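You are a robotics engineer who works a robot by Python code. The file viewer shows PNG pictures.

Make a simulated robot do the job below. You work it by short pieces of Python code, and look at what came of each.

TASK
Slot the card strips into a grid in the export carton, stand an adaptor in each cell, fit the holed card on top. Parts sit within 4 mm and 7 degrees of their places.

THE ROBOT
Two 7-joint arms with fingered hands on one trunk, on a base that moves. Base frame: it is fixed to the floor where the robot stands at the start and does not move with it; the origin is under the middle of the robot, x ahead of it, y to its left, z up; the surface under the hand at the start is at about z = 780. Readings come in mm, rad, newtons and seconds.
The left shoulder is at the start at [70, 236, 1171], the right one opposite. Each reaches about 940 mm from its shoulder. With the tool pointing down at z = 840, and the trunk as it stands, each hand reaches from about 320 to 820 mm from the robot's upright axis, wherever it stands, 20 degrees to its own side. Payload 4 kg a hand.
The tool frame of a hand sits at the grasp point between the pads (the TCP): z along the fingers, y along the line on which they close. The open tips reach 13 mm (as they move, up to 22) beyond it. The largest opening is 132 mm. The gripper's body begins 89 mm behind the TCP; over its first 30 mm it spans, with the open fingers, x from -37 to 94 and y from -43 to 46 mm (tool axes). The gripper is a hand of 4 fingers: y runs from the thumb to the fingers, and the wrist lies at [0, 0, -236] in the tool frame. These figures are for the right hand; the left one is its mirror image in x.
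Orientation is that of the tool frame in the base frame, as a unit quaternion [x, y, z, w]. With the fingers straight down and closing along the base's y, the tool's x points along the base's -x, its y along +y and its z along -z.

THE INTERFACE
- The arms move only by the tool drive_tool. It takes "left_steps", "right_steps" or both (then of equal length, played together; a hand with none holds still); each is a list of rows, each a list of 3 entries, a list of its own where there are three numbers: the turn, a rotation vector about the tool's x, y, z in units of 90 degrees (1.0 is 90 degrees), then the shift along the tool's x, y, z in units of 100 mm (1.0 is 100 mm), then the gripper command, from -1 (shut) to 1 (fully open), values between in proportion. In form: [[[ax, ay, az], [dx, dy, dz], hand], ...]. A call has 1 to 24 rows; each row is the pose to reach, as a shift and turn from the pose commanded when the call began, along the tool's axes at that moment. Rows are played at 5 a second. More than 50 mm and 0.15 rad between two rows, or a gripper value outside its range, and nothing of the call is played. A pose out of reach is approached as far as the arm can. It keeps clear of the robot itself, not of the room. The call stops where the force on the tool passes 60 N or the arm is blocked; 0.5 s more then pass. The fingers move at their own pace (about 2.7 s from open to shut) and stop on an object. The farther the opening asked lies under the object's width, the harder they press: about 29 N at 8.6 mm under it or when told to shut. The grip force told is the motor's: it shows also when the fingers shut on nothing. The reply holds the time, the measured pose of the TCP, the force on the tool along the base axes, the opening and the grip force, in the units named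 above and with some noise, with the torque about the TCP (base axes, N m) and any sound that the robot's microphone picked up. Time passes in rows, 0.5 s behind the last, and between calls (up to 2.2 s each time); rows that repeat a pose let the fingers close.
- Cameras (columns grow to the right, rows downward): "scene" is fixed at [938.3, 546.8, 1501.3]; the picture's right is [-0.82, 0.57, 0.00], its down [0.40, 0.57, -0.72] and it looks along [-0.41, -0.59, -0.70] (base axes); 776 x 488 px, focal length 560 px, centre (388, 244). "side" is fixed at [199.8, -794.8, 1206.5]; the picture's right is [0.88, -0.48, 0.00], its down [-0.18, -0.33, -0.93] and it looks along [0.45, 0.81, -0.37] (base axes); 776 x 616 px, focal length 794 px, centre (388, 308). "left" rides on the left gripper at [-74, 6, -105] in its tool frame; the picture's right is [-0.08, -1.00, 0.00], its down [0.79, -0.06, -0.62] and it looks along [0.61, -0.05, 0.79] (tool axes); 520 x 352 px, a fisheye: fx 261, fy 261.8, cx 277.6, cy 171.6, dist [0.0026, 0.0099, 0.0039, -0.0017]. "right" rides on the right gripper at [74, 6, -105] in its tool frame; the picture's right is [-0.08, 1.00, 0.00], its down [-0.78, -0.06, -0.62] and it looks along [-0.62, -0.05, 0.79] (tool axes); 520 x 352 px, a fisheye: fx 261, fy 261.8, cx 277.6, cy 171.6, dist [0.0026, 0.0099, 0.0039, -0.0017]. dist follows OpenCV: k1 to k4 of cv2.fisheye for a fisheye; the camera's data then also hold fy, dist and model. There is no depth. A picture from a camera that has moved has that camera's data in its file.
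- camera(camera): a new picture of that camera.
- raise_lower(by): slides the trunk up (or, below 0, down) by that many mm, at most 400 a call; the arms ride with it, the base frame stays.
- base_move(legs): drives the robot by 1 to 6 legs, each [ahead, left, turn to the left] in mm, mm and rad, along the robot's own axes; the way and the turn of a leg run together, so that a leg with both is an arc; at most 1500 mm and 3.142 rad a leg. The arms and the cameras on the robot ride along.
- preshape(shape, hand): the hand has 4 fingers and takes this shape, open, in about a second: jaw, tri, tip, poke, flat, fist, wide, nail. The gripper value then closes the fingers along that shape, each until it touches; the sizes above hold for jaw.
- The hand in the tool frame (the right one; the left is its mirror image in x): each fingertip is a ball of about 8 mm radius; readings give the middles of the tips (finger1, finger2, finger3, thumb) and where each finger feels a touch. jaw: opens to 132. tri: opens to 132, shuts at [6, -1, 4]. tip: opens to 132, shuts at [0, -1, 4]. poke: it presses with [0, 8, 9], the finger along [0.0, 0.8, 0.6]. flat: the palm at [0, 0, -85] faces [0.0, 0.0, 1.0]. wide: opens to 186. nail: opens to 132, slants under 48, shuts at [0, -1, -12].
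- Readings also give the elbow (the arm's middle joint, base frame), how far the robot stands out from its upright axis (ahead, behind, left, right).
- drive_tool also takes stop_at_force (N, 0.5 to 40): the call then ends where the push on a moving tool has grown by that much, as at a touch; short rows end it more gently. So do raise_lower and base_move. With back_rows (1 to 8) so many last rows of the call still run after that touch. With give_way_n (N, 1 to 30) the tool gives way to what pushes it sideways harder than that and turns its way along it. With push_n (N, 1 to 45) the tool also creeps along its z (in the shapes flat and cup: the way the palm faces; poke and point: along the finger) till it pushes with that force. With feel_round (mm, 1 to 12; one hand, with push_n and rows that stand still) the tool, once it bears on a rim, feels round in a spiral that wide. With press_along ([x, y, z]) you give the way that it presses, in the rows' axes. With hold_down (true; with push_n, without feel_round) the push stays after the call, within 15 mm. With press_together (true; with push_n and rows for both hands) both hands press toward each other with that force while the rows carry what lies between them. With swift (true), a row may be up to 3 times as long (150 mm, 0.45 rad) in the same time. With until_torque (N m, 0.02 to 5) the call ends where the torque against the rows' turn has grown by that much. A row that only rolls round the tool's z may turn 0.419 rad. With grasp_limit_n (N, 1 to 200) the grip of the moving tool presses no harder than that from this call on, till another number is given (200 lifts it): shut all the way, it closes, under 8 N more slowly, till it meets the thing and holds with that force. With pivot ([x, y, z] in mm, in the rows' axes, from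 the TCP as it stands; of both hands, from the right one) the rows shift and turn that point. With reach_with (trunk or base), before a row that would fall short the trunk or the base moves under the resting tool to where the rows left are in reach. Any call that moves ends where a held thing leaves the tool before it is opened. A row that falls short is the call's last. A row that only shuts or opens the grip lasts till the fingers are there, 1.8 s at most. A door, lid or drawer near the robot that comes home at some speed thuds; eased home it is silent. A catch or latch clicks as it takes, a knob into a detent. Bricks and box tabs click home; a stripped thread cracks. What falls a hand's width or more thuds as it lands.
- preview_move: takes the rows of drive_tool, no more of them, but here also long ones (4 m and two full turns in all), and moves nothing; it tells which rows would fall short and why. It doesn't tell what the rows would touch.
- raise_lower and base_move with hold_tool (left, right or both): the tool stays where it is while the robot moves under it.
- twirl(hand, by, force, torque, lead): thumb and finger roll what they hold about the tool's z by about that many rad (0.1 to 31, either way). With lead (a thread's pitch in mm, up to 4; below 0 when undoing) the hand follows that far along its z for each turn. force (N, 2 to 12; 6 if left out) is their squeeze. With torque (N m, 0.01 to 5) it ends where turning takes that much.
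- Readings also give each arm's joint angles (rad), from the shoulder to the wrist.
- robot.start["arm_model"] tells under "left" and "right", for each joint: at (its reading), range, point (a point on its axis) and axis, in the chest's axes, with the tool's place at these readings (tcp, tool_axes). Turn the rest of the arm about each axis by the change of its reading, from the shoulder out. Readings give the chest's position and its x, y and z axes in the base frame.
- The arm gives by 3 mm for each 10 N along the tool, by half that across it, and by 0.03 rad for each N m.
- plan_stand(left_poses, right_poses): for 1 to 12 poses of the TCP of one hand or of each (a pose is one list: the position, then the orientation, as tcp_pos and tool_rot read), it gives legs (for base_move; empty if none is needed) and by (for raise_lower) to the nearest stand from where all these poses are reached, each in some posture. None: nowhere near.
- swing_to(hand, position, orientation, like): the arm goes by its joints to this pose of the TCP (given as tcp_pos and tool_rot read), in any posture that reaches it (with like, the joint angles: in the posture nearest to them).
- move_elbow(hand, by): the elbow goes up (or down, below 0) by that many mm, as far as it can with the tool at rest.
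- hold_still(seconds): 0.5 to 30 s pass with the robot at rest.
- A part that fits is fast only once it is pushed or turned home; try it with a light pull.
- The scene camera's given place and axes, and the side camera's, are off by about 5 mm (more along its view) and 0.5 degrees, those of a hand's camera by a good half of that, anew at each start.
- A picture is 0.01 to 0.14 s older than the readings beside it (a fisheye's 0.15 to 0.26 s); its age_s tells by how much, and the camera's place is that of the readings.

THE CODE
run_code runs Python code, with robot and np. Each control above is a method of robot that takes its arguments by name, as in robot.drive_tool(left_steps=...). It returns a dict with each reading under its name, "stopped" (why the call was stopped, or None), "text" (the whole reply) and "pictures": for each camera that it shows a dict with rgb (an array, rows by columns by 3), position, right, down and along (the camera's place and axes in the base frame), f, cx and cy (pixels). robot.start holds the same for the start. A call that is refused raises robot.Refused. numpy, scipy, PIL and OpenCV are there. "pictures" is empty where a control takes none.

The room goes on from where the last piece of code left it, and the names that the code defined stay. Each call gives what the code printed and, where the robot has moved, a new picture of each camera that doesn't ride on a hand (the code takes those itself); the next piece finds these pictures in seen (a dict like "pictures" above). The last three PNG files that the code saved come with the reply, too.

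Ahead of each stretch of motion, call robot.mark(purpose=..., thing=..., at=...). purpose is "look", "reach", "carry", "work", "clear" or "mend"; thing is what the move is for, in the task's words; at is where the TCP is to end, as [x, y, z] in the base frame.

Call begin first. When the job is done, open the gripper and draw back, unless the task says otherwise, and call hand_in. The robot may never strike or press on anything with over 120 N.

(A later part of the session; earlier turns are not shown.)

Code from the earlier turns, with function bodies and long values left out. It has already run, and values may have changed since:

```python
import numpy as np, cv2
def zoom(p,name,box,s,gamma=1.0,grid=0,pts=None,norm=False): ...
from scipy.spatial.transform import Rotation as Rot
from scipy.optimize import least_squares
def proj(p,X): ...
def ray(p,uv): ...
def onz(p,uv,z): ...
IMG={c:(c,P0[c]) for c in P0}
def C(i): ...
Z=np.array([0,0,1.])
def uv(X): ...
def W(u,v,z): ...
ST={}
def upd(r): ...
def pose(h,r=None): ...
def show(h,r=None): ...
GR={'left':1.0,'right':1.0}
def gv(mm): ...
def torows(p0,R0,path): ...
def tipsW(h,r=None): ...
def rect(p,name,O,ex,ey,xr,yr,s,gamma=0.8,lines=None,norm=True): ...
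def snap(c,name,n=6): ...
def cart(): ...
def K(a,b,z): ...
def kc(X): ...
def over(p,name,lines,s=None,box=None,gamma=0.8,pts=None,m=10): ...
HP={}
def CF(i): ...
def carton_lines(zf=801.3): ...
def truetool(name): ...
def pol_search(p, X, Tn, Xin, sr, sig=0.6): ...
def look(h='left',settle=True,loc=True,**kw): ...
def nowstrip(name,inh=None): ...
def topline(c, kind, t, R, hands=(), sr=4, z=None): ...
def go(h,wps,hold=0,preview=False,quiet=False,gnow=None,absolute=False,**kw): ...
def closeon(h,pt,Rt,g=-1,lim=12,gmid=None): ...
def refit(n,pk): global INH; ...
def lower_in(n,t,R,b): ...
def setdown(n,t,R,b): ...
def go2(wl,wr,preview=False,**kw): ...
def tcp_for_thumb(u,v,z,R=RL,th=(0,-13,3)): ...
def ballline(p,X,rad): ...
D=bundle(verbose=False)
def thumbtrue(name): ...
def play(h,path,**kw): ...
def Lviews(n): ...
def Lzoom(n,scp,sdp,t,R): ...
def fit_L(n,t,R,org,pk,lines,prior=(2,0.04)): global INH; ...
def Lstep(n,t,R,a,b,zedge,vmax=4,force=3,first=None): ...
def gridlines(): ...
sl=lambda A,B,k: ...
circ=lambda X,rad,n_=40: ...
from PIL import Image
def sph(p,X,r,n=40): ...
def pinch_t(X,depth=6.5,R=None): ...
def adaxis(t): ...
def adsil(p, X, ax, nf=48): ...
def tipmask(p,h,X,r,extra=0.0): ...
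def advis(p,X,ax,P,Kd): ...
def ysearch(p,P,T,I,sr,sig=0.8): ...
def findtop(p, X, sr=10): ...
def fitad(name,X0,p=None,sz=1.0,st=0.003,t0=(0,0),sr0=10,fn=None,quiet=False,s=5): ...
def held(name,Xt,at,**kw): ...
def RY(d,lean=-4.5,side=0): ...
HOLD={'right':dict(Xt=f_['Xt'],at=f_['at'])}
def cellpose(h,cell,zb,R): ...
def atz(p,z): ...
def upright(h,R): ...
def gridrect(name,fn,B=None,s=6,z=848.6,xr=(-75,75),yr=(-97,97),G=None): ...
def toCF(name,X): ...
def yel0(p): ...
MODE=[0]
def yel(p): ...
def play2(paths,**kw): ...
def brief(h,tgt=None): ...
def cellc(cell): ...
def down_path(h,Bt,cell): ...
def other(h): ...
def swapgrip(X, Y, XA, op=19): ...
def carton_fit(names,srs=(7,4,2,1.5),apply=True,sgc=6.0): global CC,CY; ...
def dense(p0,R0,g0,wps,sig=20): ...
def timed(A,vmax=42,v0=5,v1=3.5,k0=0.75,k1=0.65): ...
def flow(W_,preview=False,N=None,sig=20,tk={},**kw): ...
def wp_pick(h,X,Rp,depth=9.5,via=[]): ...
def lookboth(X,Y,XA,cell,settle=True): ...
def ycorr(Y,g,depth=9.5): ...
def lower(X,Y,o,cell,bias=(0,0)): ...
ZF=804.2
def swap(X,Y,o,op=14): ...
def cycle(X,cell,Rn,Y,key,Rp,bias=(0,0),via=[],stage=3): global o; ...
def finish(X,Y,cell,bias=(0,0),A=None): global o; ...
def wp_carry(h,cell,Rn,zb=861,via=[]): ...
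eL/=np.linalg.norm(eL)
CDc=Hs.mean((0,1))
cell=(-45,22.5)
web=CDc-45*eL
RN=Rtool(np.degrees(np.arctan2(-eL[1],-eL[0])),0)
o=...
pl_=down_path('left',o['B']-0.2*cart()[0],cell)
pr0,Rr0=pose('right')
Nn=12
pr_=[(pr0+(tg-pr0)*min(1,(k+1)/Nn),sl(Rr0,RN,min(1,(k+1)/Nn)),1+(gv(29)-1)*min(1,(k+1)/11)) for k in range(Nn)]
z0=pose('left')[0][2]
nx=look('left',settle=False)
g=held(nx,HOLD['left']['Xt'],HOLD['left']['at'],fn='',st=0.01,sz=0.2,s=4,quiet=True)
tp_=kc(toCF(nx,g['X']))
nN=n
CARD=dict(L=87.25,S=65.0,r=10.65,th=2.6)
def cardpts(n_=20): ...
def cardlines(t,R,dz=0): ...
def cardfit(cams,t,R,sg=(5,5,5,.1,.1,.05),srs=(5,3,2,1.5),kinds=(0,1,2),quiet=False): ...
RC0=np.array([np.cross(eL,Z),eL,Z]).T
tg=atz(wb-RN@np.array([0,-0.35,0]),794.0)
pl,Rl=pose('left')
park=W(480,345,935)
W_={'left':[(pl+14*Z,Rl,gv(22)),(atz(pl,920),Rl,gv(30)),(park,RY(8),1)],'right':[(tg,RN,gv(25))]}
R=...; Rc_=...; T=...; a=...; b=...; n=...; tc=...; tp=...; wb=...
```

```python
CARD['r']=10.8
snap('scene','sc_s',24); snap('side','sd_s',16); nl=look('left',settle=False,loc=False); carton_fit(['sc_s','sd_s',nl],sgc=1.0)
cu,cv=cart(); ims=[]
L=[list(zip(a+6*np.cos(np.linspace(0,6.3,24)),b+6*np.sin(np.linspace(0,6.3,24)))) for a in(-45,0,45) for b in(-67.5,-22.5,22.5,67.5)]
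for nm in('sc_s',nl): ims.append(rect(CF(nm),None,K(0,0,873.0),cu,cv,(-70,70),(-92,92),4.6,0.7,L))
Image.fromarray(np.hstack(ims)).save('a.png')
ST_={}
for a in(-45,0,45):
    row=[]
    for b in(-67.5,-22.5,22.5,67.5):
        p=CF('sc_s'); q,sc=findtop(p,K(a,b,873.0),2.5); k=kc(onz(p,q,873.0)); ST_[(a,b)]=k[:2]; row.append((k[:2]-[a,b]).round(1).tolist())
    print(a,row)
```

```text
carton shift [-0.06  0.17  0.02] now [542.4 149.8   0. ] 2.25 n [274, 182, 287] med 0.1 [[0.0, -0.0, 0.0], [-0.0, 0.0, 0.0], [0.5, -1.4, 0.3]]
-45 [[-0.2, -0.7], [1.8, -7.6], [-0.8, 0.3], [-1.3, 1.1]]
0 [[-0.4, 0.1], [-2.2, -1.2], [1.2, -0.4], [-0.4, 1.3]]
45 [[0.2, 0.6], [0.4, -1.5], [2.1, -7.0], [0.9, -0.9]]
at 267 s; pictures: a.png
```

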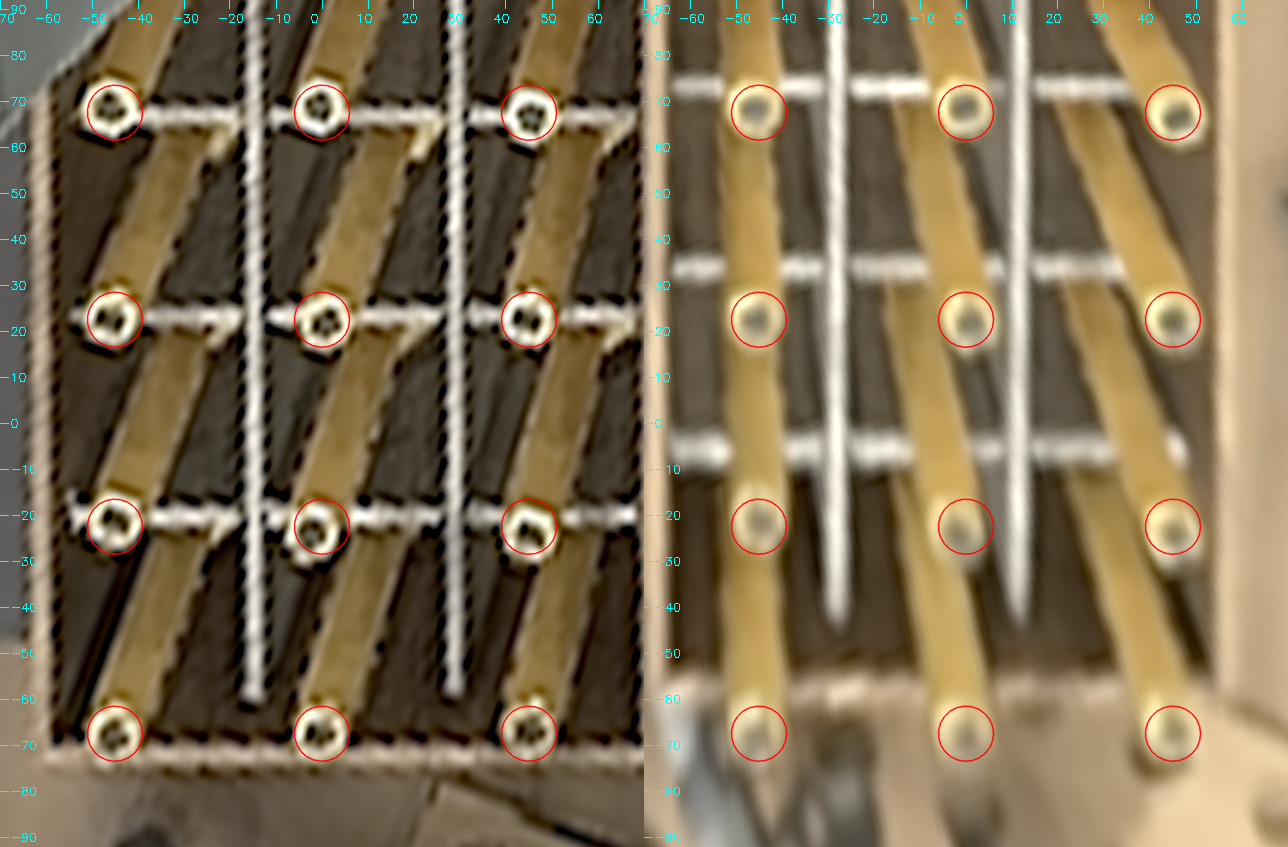

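```python
p0,R0=pose('right'); R1=R0@Rot.from_euler('X',-1.7,degrees=True).as_matrix(); p1=p0-3.0*Z
robot.mark(purpose='reach',thing='holed card',at=(p0-5.5*Z).round(1).tolist())
r=upd(robot.drive_tool(right_steps=torows(p0,R0,[(p0-1.5*Z,sl(R0,R1,0.7),GR['right'])]+[(p1,R1,GR['right'])]*4),push_n=3)); show('right'); print(r['text'][:300])
n=look('right',settle=False,loc=False); snap('side','sd_'+n,12)
t2,R2=cardfit([C(n)],tc,Rc_,sg=(5,5,2,.02,.02,.05)); tp,R=pose('right'); wb=t2-45*R2[:,1]; print('web in tool',R.T@(wb-tp),uv(wb))
a=over(C(n),None,cardlines(t2,R2),box=(190,120,380,215),s=6,gamma=0.7)
b=zoom(C('sd_'+n),None,(270,430,465,500),1140/195,0.6,10)
Image.fromarray(np.vstack([a[:,:1139],b[:,:1139]])).save('a.png')
```

```text
right t 268.2 stop None uvz [562.53 -96.8  787.5 ] y [-0.91, 0.413, 0.024] z [-0.024, 0.006, -1.0] F [0.0, -1.2, 2.9] open 25.5 gf 0.0
   tips [[23.2, 99.9, -10.1], [0.4, 21.1, -10.5], [-23.1, 99.4, -9.6], [-0.3, -21.9, -13.1]] q [1.84, 0.824, -2.175, 1.991, -1.134, 0.028, -0.024]
    right_touch [None, None, None, [-0.5, -33.7, -5.5]]
clock: 268.2
left_tcp_pos: [560.4, 187.8, 933.3]
left_tool_rot: [-0.659, 0.752, 0.029, -0.026]
left_wrist_force: [0.1, 0.3, -0.2]
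left_mean force: [0.17, 0.16, 0.15]
left_ft_torque: [-0.02, 0.0, 0.01]
left_opening: 132.1
left_gripper_force: 0.1
left_shape: tip
left_fingertips: [[-22.6, 102.2, -12.1]
  n [189, 74, 52] bias [np.float64(-0.19), np.float64(-0.1), np.float64(0.2)] med 0.2
web in tool [-0.3   0.33 -5.82] [562.49 -96.42 793.32]
box (190, 120, 380, 215) s 6
at 268 s; pictures: scene, side, a.png
```

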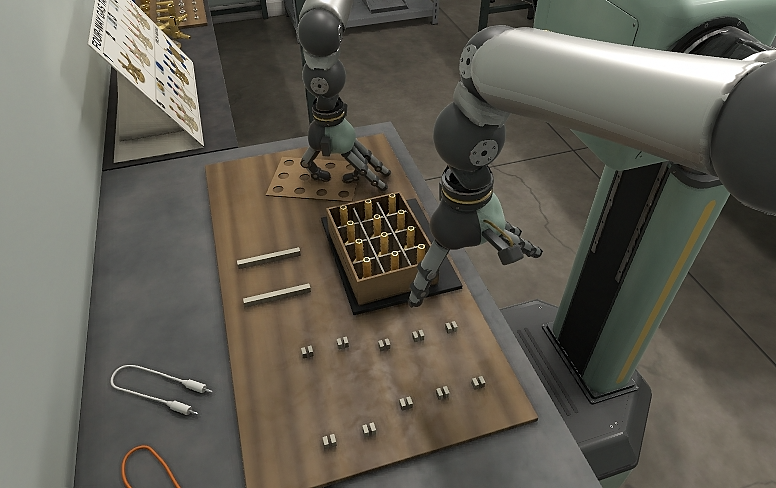

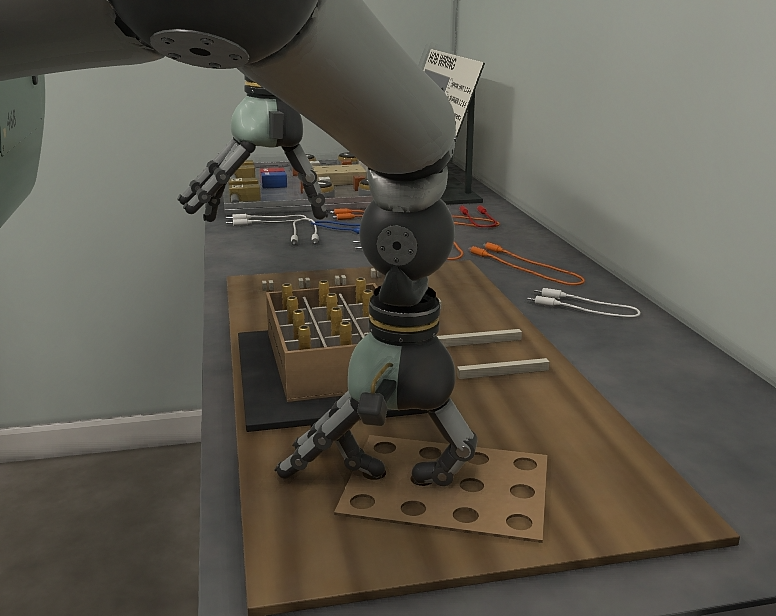

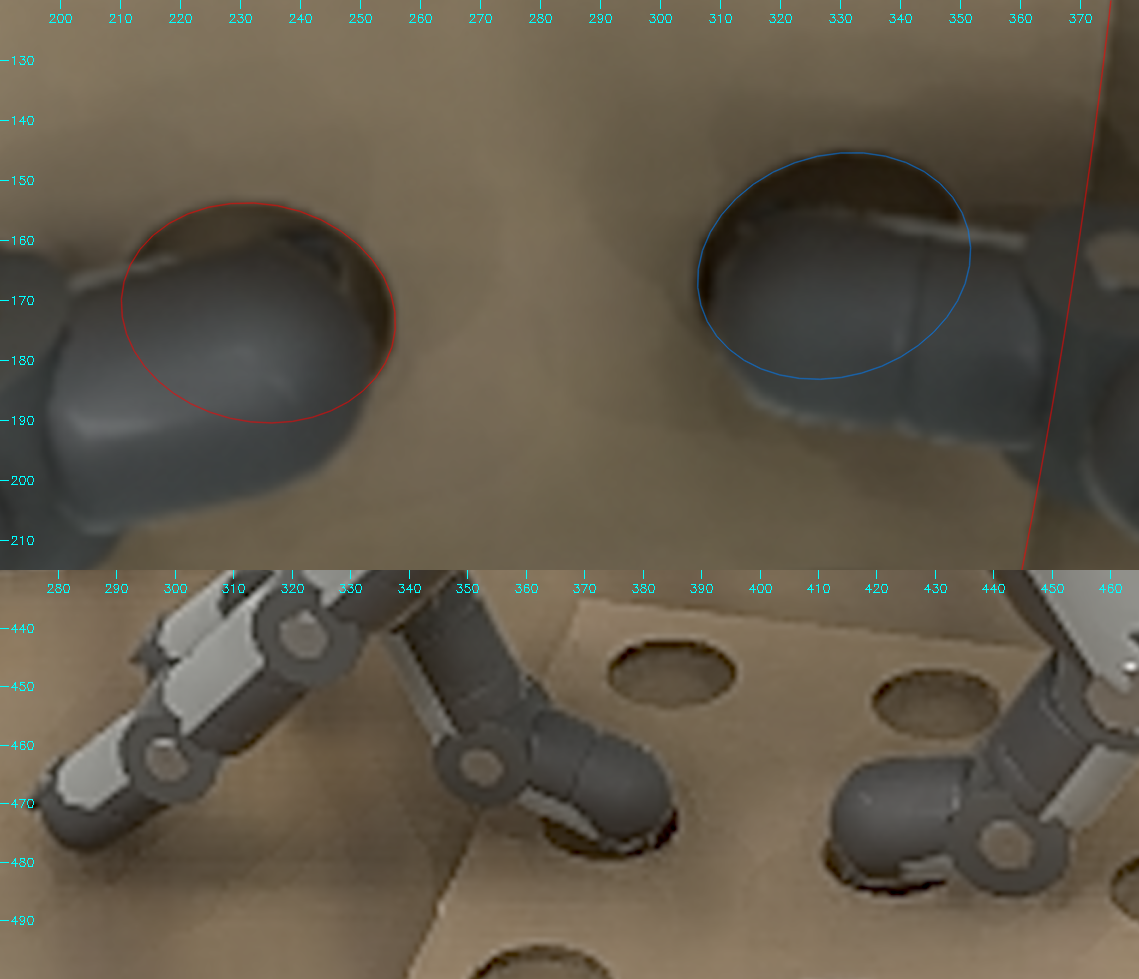

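```python
r=upd(robot.drive_tool(right_steps=[[[0,0,0],[0,0,0],-1]]*3,push_n=3,grasp_limit_n=5)); GR['right']=-1; show('right')
n=look('right',settle=False,loc=False); snap('side','sd_'+n,12)
t2,R2=cardfit([C(n)],t2,R2,sg=(5,5,2,.02,.02,.05)); tp,R=pose('right'); wb=t2-45*R2[:,1]; print('web in tool',R.T@(wb-tp),uv(wb),uv(R2[:,2]))
a=over(C(n),None,cardlines(t2,R2),box=(190,120,380,215),s=6,gamma=0.7)
b=zoom(C('sd_'+n),None,(270,430,465,500),1140/195,0.6,10)
Image.fromarray(np.vstack([a[:,:1139],b[:,:1139]])).save('a.png')
```

```text
right t 269.7 stop None uvz [560.95 -95.4  788.2 ] y [-0.911, 0.411, 0.038] z [-0.036, 0.014, -0.999] F [-2.6, 1.6, 3.8] open 17.2 gf 4.7
   tips [[23.7, 93.1, -5.6], [0.2, 15.4, -11.4], [-22.7, 94.1, -5.3], [0.6, -18.4, -13.1]] q [1.838, 0.822, -2.173, 1.986, -1.134, 0.045, -0.031]
    right_touch [[22.1, 94.1, 1.3], [-0.2, 10.9, -3.4], [-23.3, 93.7, 1.1], [0.8, -12.1, -5.7]]
  n [181, 73, 56] bias [np.float64(-0.2), np.float64(-0.1), np.float64(0.19)] med 0.2
web in tool [-0.18 -0.93 -5.92] [562.09 -95.7  794.08] [ 0.   -0.01  1.  ]
box (190, 120, 380, 215) s 6
at 270 s; pictures: scene, side, a.png
```

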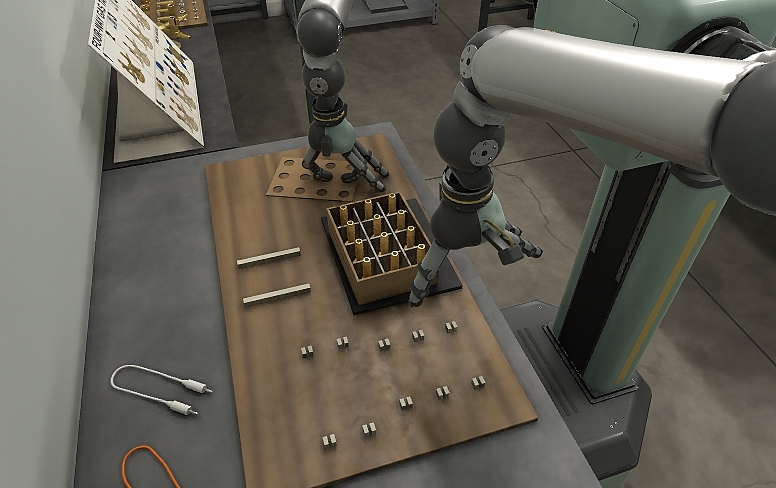

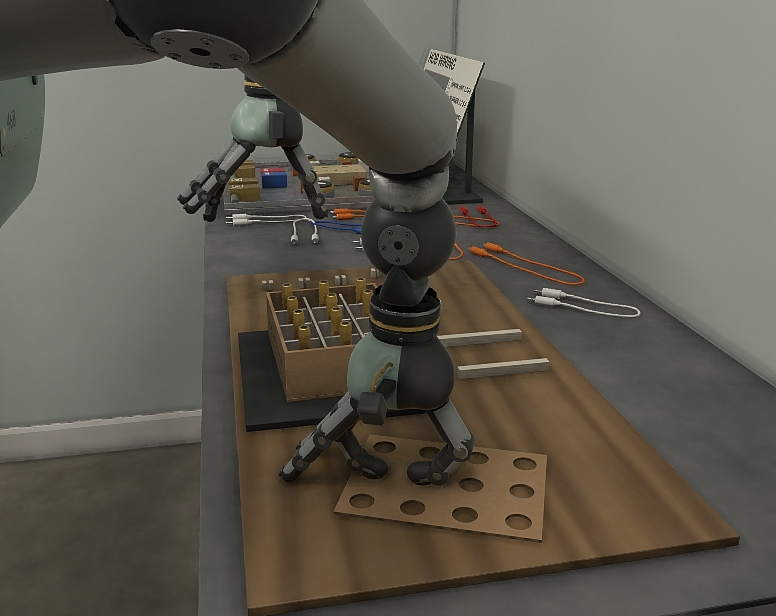

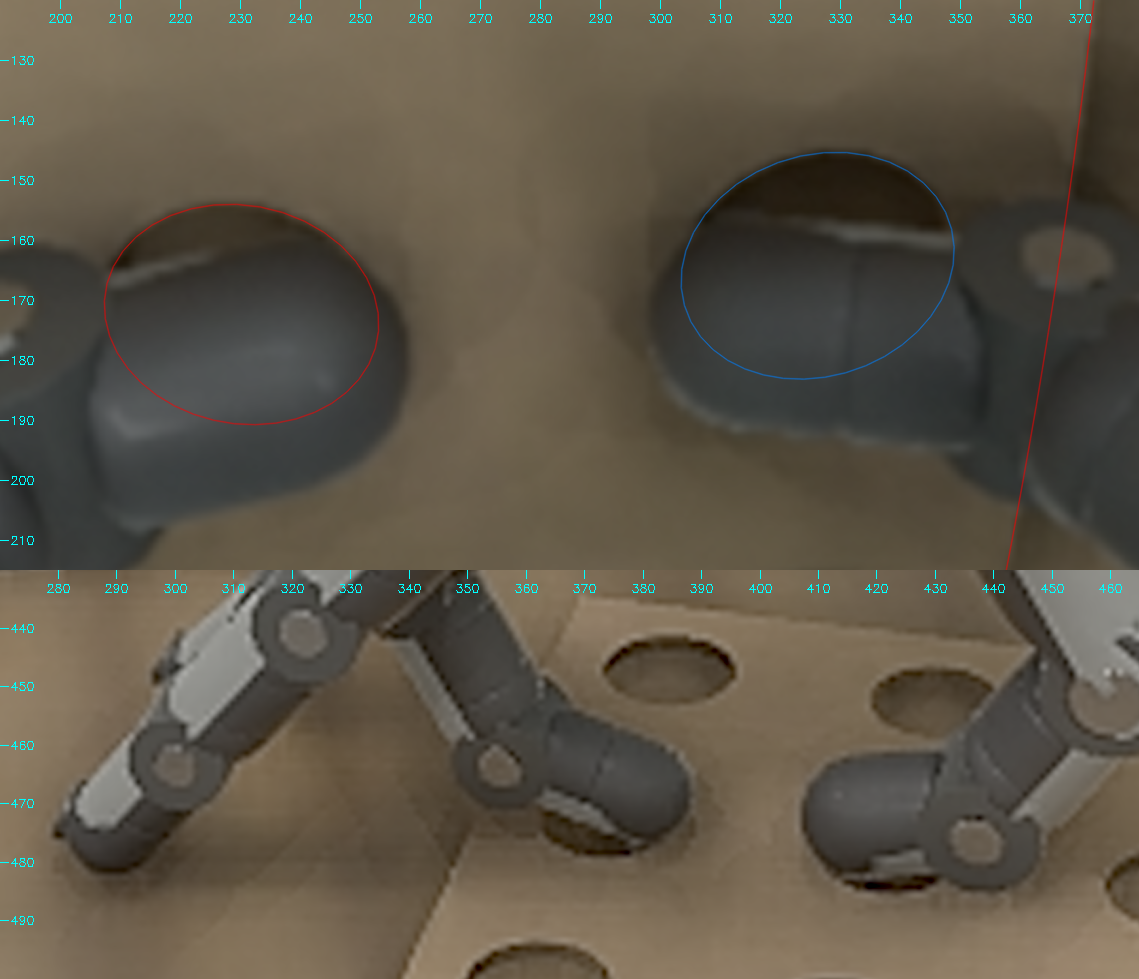

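```python
p0,R0=pose('right'); tcT,RcT=R0.T@(t2-p0),R0.T@R2
robot.mark(purpose='carry',thing='holed card',at=(p0+20*Z).round(1).tolist())
play('right',[(p0+z*Z,R0,-1) for z in(4,12,20)])
n=look('right',settle=False,loc=False); snap('side','sd_'+n,12); tp,R=pose('right')
t3,R3=cardfit([C(n)],tp+R@tcT,R@RcT,sg=(5,5,5,.1,.1,.05),srs=(9,6,4,2,1.5)); wb=t3-45*R3[:,1]; print('web in tool',R.T@(wb-tp),uv(wb),'card y',uv(R3[:,1]),'x',uv(R3[:,0]))
a=over(C(n),None,cardlines(t3,R3),box=(40,0,420,290),s=2.2,gamma=0.7)
b=over(C('sd_'+n),None,cardlines(t3,R3),box=(270,400,560,550),s=836/290,gamma=0.7)
Image.fromarray(np.vstack([a[:,:835],b[:,:835]])).save('a.png')
```

```text
right t 270.8 stop None uvz [562.12 -95.14 806.3 ] y [-0.91, 0.413, 0.03] z [-0.029, 0.009, -1.0] F [0.0, -0.1, 0.1] open 16.6 gf 4.9
   tips [[22.3, 82.1, 1.7], [-0.2, 14.8, -10.5], [-23.9, 86.9, 0.2], [0.6, -18.4, -13.1]] q [1.876, 0.836, -2.155, 2.016, -1.169, 0.061, -0.012]
    right_touch [None, [0.0, 9.7, -4.0], None, [0.7, -13.7, -3.8]]
  n [177, 71, 50] bias [np.float64(-0.1), np.float64(-0.1), np.float64(0.09)] med 0.19
web in tool [-0.11 -1.14 -5.81] [563.38 -95.56 812.07] card y [ 0.91 -0.41 -0.01] x [-0.41 -0.91 -0.  ]
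box (40, 0, 420, 290) s 2.2
box (270, 400, 560, 550) s 2.882758620689655
at 271 s; pictures: scene, side, a.png
```

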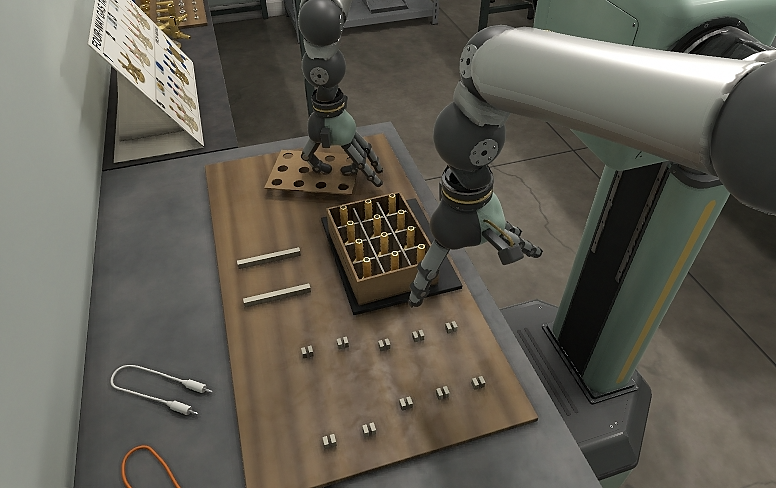

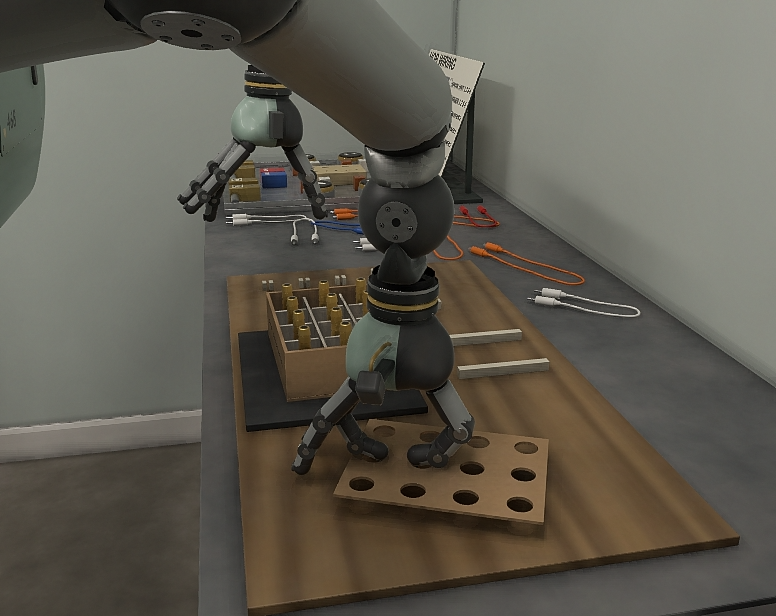

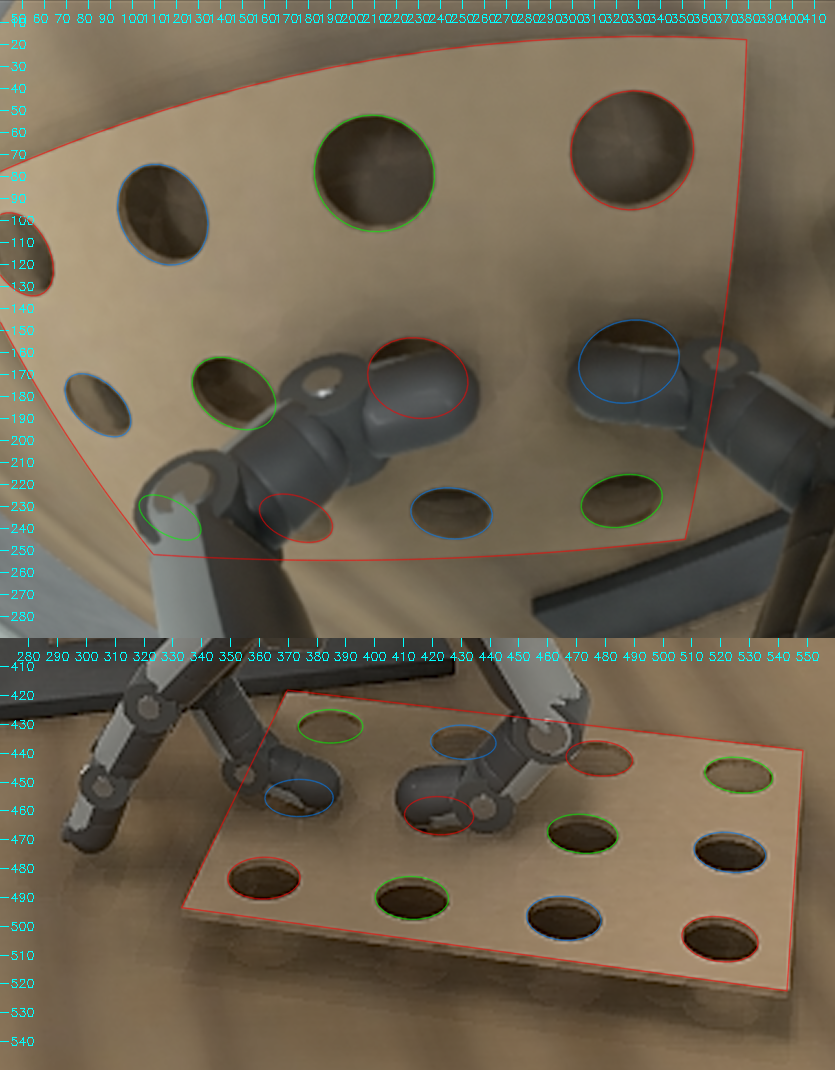

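```python
HC=dict(t=R.T@(t3-tp),R=R.T@R3); TH=12.0
def cardgoal(zf,bf=86.5,a=-0.2,th=TH,yaw=0):
    cu,cv=cart(); Rd=Rot.from_euler('z',yaw,degrees=True).as_matrix()@np.array([cu,cv,Z]).T@Rot.from_euler('X',-th,degrees=True).as_matrix()
    far=K(a,bf,zf+CARD['th']*np.cos(np.radians(th))); return far-CARD['L']*Rd[:,1],Rd
def toolfor(td,Rd):
    Rt=Rd@HC['R'].T; return td-Rt@HC['t'],Rt
def cardrep(t,R):
    cu,cv=cart(); c=lambda x,y,z=0:kc(t+R@np.array([x*CARD['S'],y*CARD['L'],z])).round(1).tolist()
    print('far corners',c(-1,1),c(1,1),'near',c(-1,-1),c(1,-1),'| tilt %.1f roll %.2f yaw %.2f'%(-np.degrees(np.arcsin(R[2,1])),np.degrees(np.arcsin(R[2,0])),np.degrees(np.arctan2(-R[:,1]@cu,R[:,1]@cv))))
pg,Rg=toolfor(*cardgoal(879)); p0,R0=pose('right'); print(uv(pg),uv(Rg[:,1]),uv(Rg[:,2]))
Rm=Rg@Rot.from_euler('X',10,degrees=True).as_matrix()
wr=[(atz(p0+(pg-p0)*0.03,885),sl(R0,Rm,0.22),-1),(atz(p0+(pg-p0)*0.35,912),sl(R0,Rm,0.6),-1),(atz(p0+(pg-p0)*0.9,917),Rm,-1),(atz(pg,915),Rg,-1),(pg,Rg,-1)]
ok=flow({'right':wr},preview=True,tk=dict(vmax=32))
low=[]
for p_,R_,_ in ST['P']['right']:
    t_=p_+R_@HC['t']; Rc2=R_@HC['R']; G=np.array([[x,y,-2.6] for x in np.linspace(-65,65,7) for y in np.linspace(-87,87,9)])@Rc2.T+t_; k=np.array([kc(g) for g in G]); m=(abs(k[:,0])<85)&(abs(k[:,1])<108)
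    low.append(int(k[m,2].min()) if m.any() else None)
print(low)
if ok and all(l is None or l>877 for l in low):
    robot.mark(purpose='carry',thing='holed card',at=pg.round(1).tolist())
    flow({'right':wr},tk=dict(vmax=32))
    n=look('right',loc=False); show('right'); snap('side','sd_'+n,12); snap('scene','sc_'+n,16); nl=look('left',settle=False,loc=False); tp,R=pose('right')
    t3,R3=cardfit([C(n)],tp+R@HC['t'],R@HC['R'],sg=(5,5,5,.1,.1,.05),srs=(6,4,2,1.5)); print('in tool',R.T@(t3-tp)-HC['t'],np.degrees(Rot.from_matrix(HC['R'].T@R.T@R3).as_rotvec())); cardrep(t3,R3)
    over(C(n),'b.png',cardlines(t3,R3)+carton_lines(ZF)[:2],box=(0,0,450,300),s=2.7,gamma=0.7)
    a=over(C('sd_'+n),None,cardlines(t3,R3)[:1]+carton_lines(ZF)[:2],box=(250,230,430,370),s=3.6,gamma=0.7)
    b=over(C('sc_'+n),None,cardlines(t3,R3)[:1]+carton_lines(ZF)[:2],box=(315,160,455,300),s=3.6,gamma=0.7)
    Image.fromarray(np.hstack([a[:503],b[:503]])).save('a.png')
```

```text
[544.15 104.56 903.65] [ 0.04 -0.97  0.23] [ 0.02 -0.23 -0.97]
rows 20 hands apart >= 250 every row is in reach right fingertips at the last pose, as 
[None, None, None, None, None, None, None, 901, 905, 909, 911, 912, 913, 913, 914, 914, 900, 891, 884, 879]
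right t 275.2 stop None uvz [543.6 104.3 903.2] err [-0.6 -0.3 -0.5] F [-0.1, -0.6, 0.0] open 15.1 gf 5.1 touch [None, [0.3, -5.7, 6.5], None, [0.1, 4.6, 8.9]] []
right t 275.7 stop None uvz [543.65 104.39 903.2 ] y [0.038, -0.973, 0.228] z [0.015, -0.227, -0.974] F [0.2, 0.1, -0.3] open 15.0 gf 5.4
   tips [[22.3, 82.1, 1.7], [-0.2, 16.7, -9.0], [-23.9, 86.9, 0.2], [0.6, -18.4, -13.1]] q [2.124, 0.089, -2.068, 1.93, -1.215, 0.398, -1.456]
    right_touch [None, [-0.5, 11.4, -3.2], None, [0.6, -14.1, -3.5]]
  n [163, 73, 23] bias [np.float64(-0.11), np.float64(-0.0), np.float64(0.1)] med 0.19
in tool [ 0.07  0.58 -1.39] [ 2.66 -0.02 -0.02]
far corners [-65.5, 87.0, 887.1] [64.5, 86.8, 887.0] near [-65.7, -85.3, 914.7] [64.3, -85.5, 914.7] | tilt 9.1 roll -0.02 yaw -0.06
box (0, 0, 450, 300) s 2.7
box (250, 230, 430, 370) s 3.6
box (315, 160, 455, 300) s 3.6
at 276 s; pictures: scene, side, b.png, a.png
```

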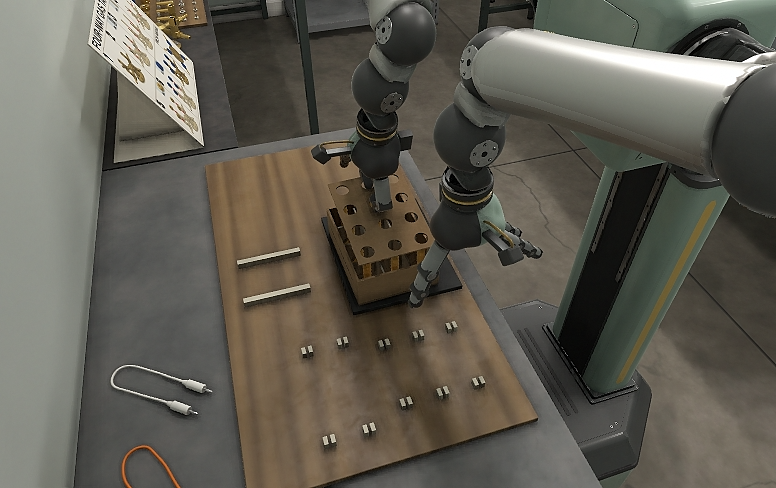

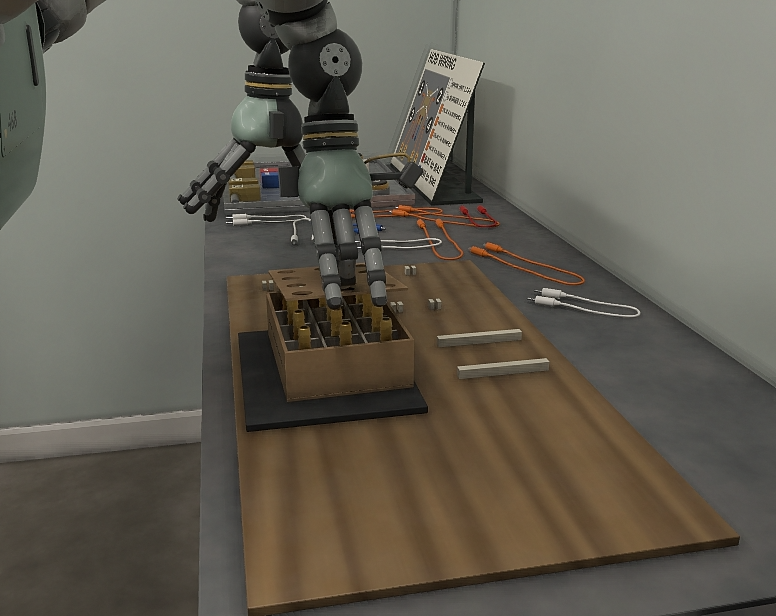

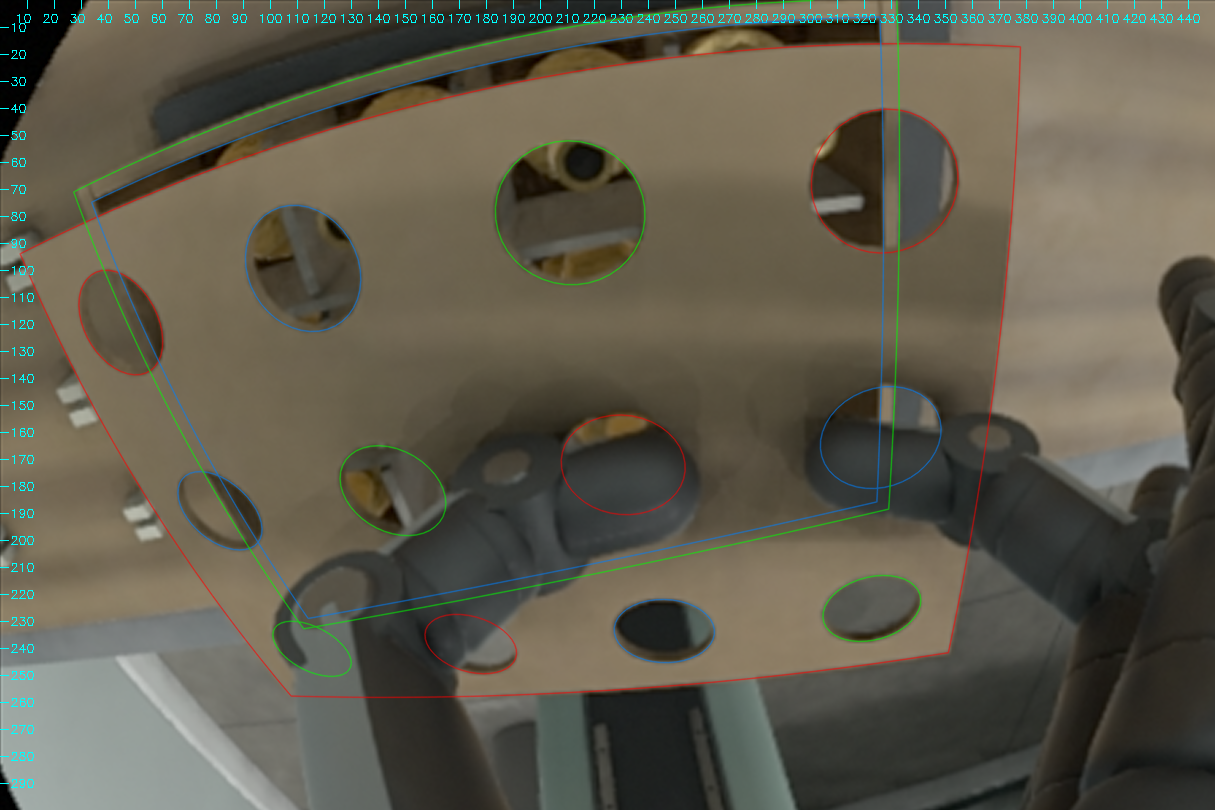

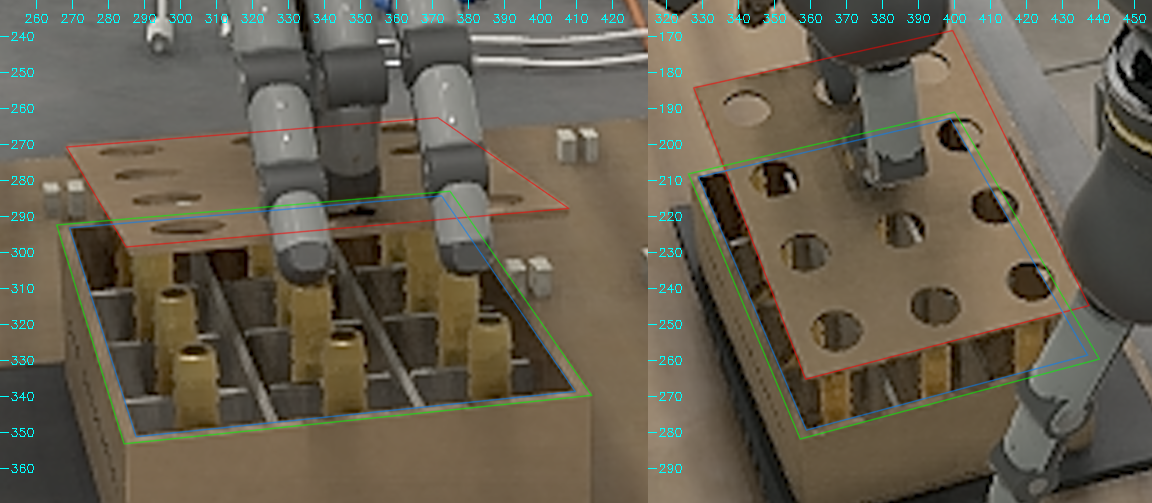

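```python
def cardmeasure(n,sd,sc,nl,t0,R0_,show_=True):
    tp,R=IMG[n][1]['tool']
    t3,R3=cardfit([C(n)],t0,R0_,sg=(5,5,5,.1,.1,.05),srs=(6,4,2,1.5),quiet=True); HCn=dict(t=R.T@(t3-tp),R=R.T@R3)
    print('in tool',HCn['t'].round(1),np.degrees(Rot.from_matrix(HC['R'].T@HCn['R']).as_rotvec()).round(2)); print('hand  ',end=''); cardrep(t3,R3)
    out=None
    for nm,cams in(('scene ',[CF(sc)]),('left  ',[CF(nl)]),('all   ',[CF(sc),CF(sd),CF(nl)])):
        out=cardfit(cams,t3,R3,sg=(1.5,1.5,0.7,.003,.003,.006),srs=(2.5,2,1.5),quiet=nm[0]!='a'); print(nm,end=''); cardrep(*out)
    return HCn,(t3,R3),out
print(HP['sc_s'].round(3),HP['sd_s'].round(3)); nl0=[k for k in HP if k.startswith('l1')][-1]; print(nl0,HP[nl0].round(3))
HP[nl]=HP[nl0]
HCn,eh,ea=cardmeasure(n,'sd_'+n,'sc_'+n,nl,t3,R3)
over(CF(nl),'a.png',cardlines(*ea)+carton_lines(ZF)[:2],s=6,gamma=0.7)
```

```text
[-0.02 -0.01 -0.02 -0.    0.    0.  ] [-0.03 -0.01 -0.   -0.    0.    0.  ]
l120 [ 0.56  1.3   0.55 -0.   -0.   -0.  ]
in tool [ -0.  -45.5  -8.3] [ 2.66 -0.02 -0.02]
hand  far corners [-65.5, 87.0, 887.1] [64.5, 86.8, 887.0] near [-65.7, -85.3, 914.7] [64.3, -85.5, 914.7] | tilt 9.1 roll -0.02 yaw -0.06
scene far corners [-65.7, 87.2, 887.4] [64.3, 87.4, 887.4] near [-65.5, -85.0, 915.8] [64.5, -84.8, 915.9] | tilt 9.4 roll 0.02 yaw 0.08
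left  far corners [-65.5, 87.3, 886.6] [64.5, 87.3, 887.1] near [-65.6, -85.0, 914.5] [64.4, -85.0, 914.9] | tilt 9.2 roll 0.19 yaw -0.02
  n [182, 67, 33] bias [np.float64(-0.0), np.float64(0.01), np.float64(0.01)] med 0.29
  n [173, 72, 33] bias [np.float64(0.09), np.float64(0.01), np.float64(0.27)] med 0.19
  n [155, 8, 39] bias [np.float64(0.09), np.float64(-0.05), np.float64(0.21)] med 0.21
all   far corners [-65.6, 87.4, 887.1] [64.4, 87.6, 887.5] near [-65.5, -84.9, 914.7] [64.5, -84.7, 915.0] | tilt 9.1 roll 0.14 yaw 0.03
box (218, 186, 386, 338) s 6
at 276 s; pictures: a.png
```

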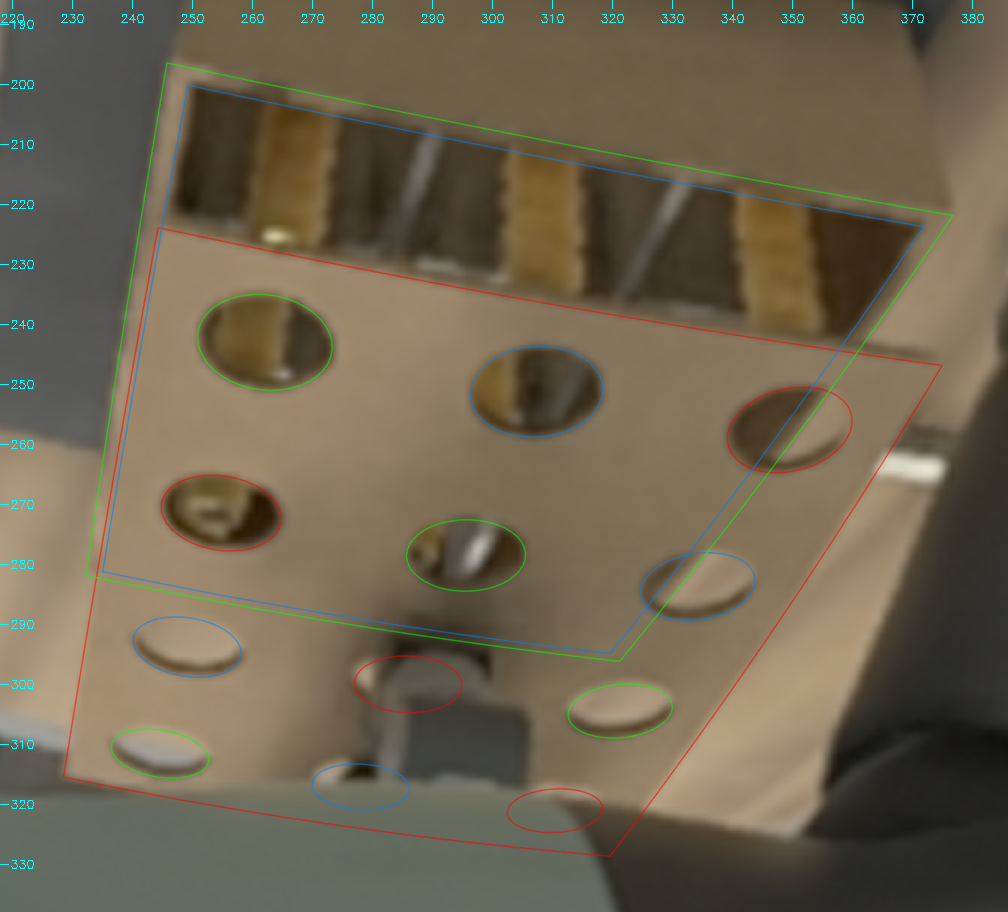

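```python
def cardmove(est,goal,steps,g=-1,**kw):
    t,R_=est; td,Rd=goal; p0,R0=pose('right'); G=Rd@R_.T; pn=td+G@(p0-t); Rn=G@R0
    return [(p0+(pn-p0)*np.array([min(1,k*2.5),min(1,k*2.5),k]),sl(R0,Rn,min(1,k*2.5)),g) for k in steps]
def cardlook(settle=True):
    global HC
    n=look('right',settle=settle,loc=False); brief('right'); print(ST['r']['right_fingertips']); snap('side','sd_'+n,12); snap('scene','sc_'+n,16); nl=look('left',settle=False,loc=False); HP[nl]=HP[nl0]; tp,R=pose('right')
    HC,eh,ea=cardmeasure(n,'sd_'+n,'sc_'+n,nl,tp+R@HC['t'],R@HC['R'])
    a=over(CF(nl),None,cardlines(*ea)[:1]+carton_lines(ZF)[:2],box=(215,180,390,325),s=4,gamma=0.7)
    b=over(C('sc_'+n),None,cardlines(*ea)[:1]+carton_lines(ZF)[:2],box=(315,170,455,300),s=580/130,gamma=0.7)
    Image.fromarray(np.hstack([a[:579],b[:579]])).save('a.png'); zoom(C(n),'b.png',(0,0,450,300),2.4,0.7)
    return n,nl,eh,ea
HC=HCn; est=((eh[0]+2*ea[0])/3,sl(eh[1],ea[1],0.5))
path=cardmove(est,cardgoal(860,86.4,0.0,11.5),[0.12,0.28,0.45,0.62,0.78,0.92,1])
robot.mark(purpose='carry',thing='holed card',at=path[-1][0].round(1).tolist())
play2({'right':path},stop_at_force=2.5)
n,nl,eh,ea=cardlook(settle=False)
```

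```text
right t 278.0 stop None uvz [546.  104.1 883.3] err [ 1.8 -0.3 -0.8] F [0.0, -0.3, -0.2] open 15.0 gf 5.1 touch [None, [0.9, -5.6, 5.5], None, [-0.2, 5.0, 8.7]] []
right t 278.0 stop None uvz [546.  104.1 883.3]  F [0.0, -0.3, -0.2] open 15.0 gf 5.1 touch [None, [0.9, -5.6, 5.5], None, [-0.2, 5.0, 8.7]] []
[[22.3, 82.1, 1.7], [-0.2, 16.7, -9.0], [-23.9, 86.9, 0.2], [0.6, -18.4, -13.1]]
in tool [ -0.  -45.5  -8.3] [-0.01 -0.07  0.  ]
hand  far corners [-63.2, 85.5, 860.6] [66.8, 85.6, 861.0] near [-63.3, -85.2, 896.6] [66.7, -85.2, 897.0] | tilt 11.9 roll 0.17 yaw -0.01
scene far corners [-63.8, 86.9, 863.2] [66.2, 87.1, 863.8] near [-63.7, -83.8, 899.4] [66.3, -83.6, 899.9] | tilt 12.0 roll 0.24 yaw 0.02
left  far corners [-64.3, 85.8, 860.7] [65.7, 86.1, 861.6] near [-64.0, -84.8, 897.4] [66.0, -84.5, 898.3] | tilt 12.1 roll 0.38 yaw 0.08
  n [179, 68, 30] bias [np.float64(0.01), np.float64(0.11), np.float64(-0.19)] med 0.29
  n [151, 74, 26] bias [np.float64(-0.02), np.float64(0.18), np.float64(0.27)] med 0.18
  n [183, 29, 35] bias [np.float64(-0.01), np.float64(-0.29), np.float64(0.52)] med 0.29
all   far corners [-64.4, 86.1, 861.5] [65.6, 86.5, 862.5] near [-64.1, -84.7, 897.4] [65.9, -84.3, 898.3] | tilt 11.9 roll 0.41 yaw 0.09
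box (215, 180, 390, 325) s 4
box (315, 170, 455, 300) s 4.461538461538462
at 278 s; pictures: scene, side, a.png, b.png
```

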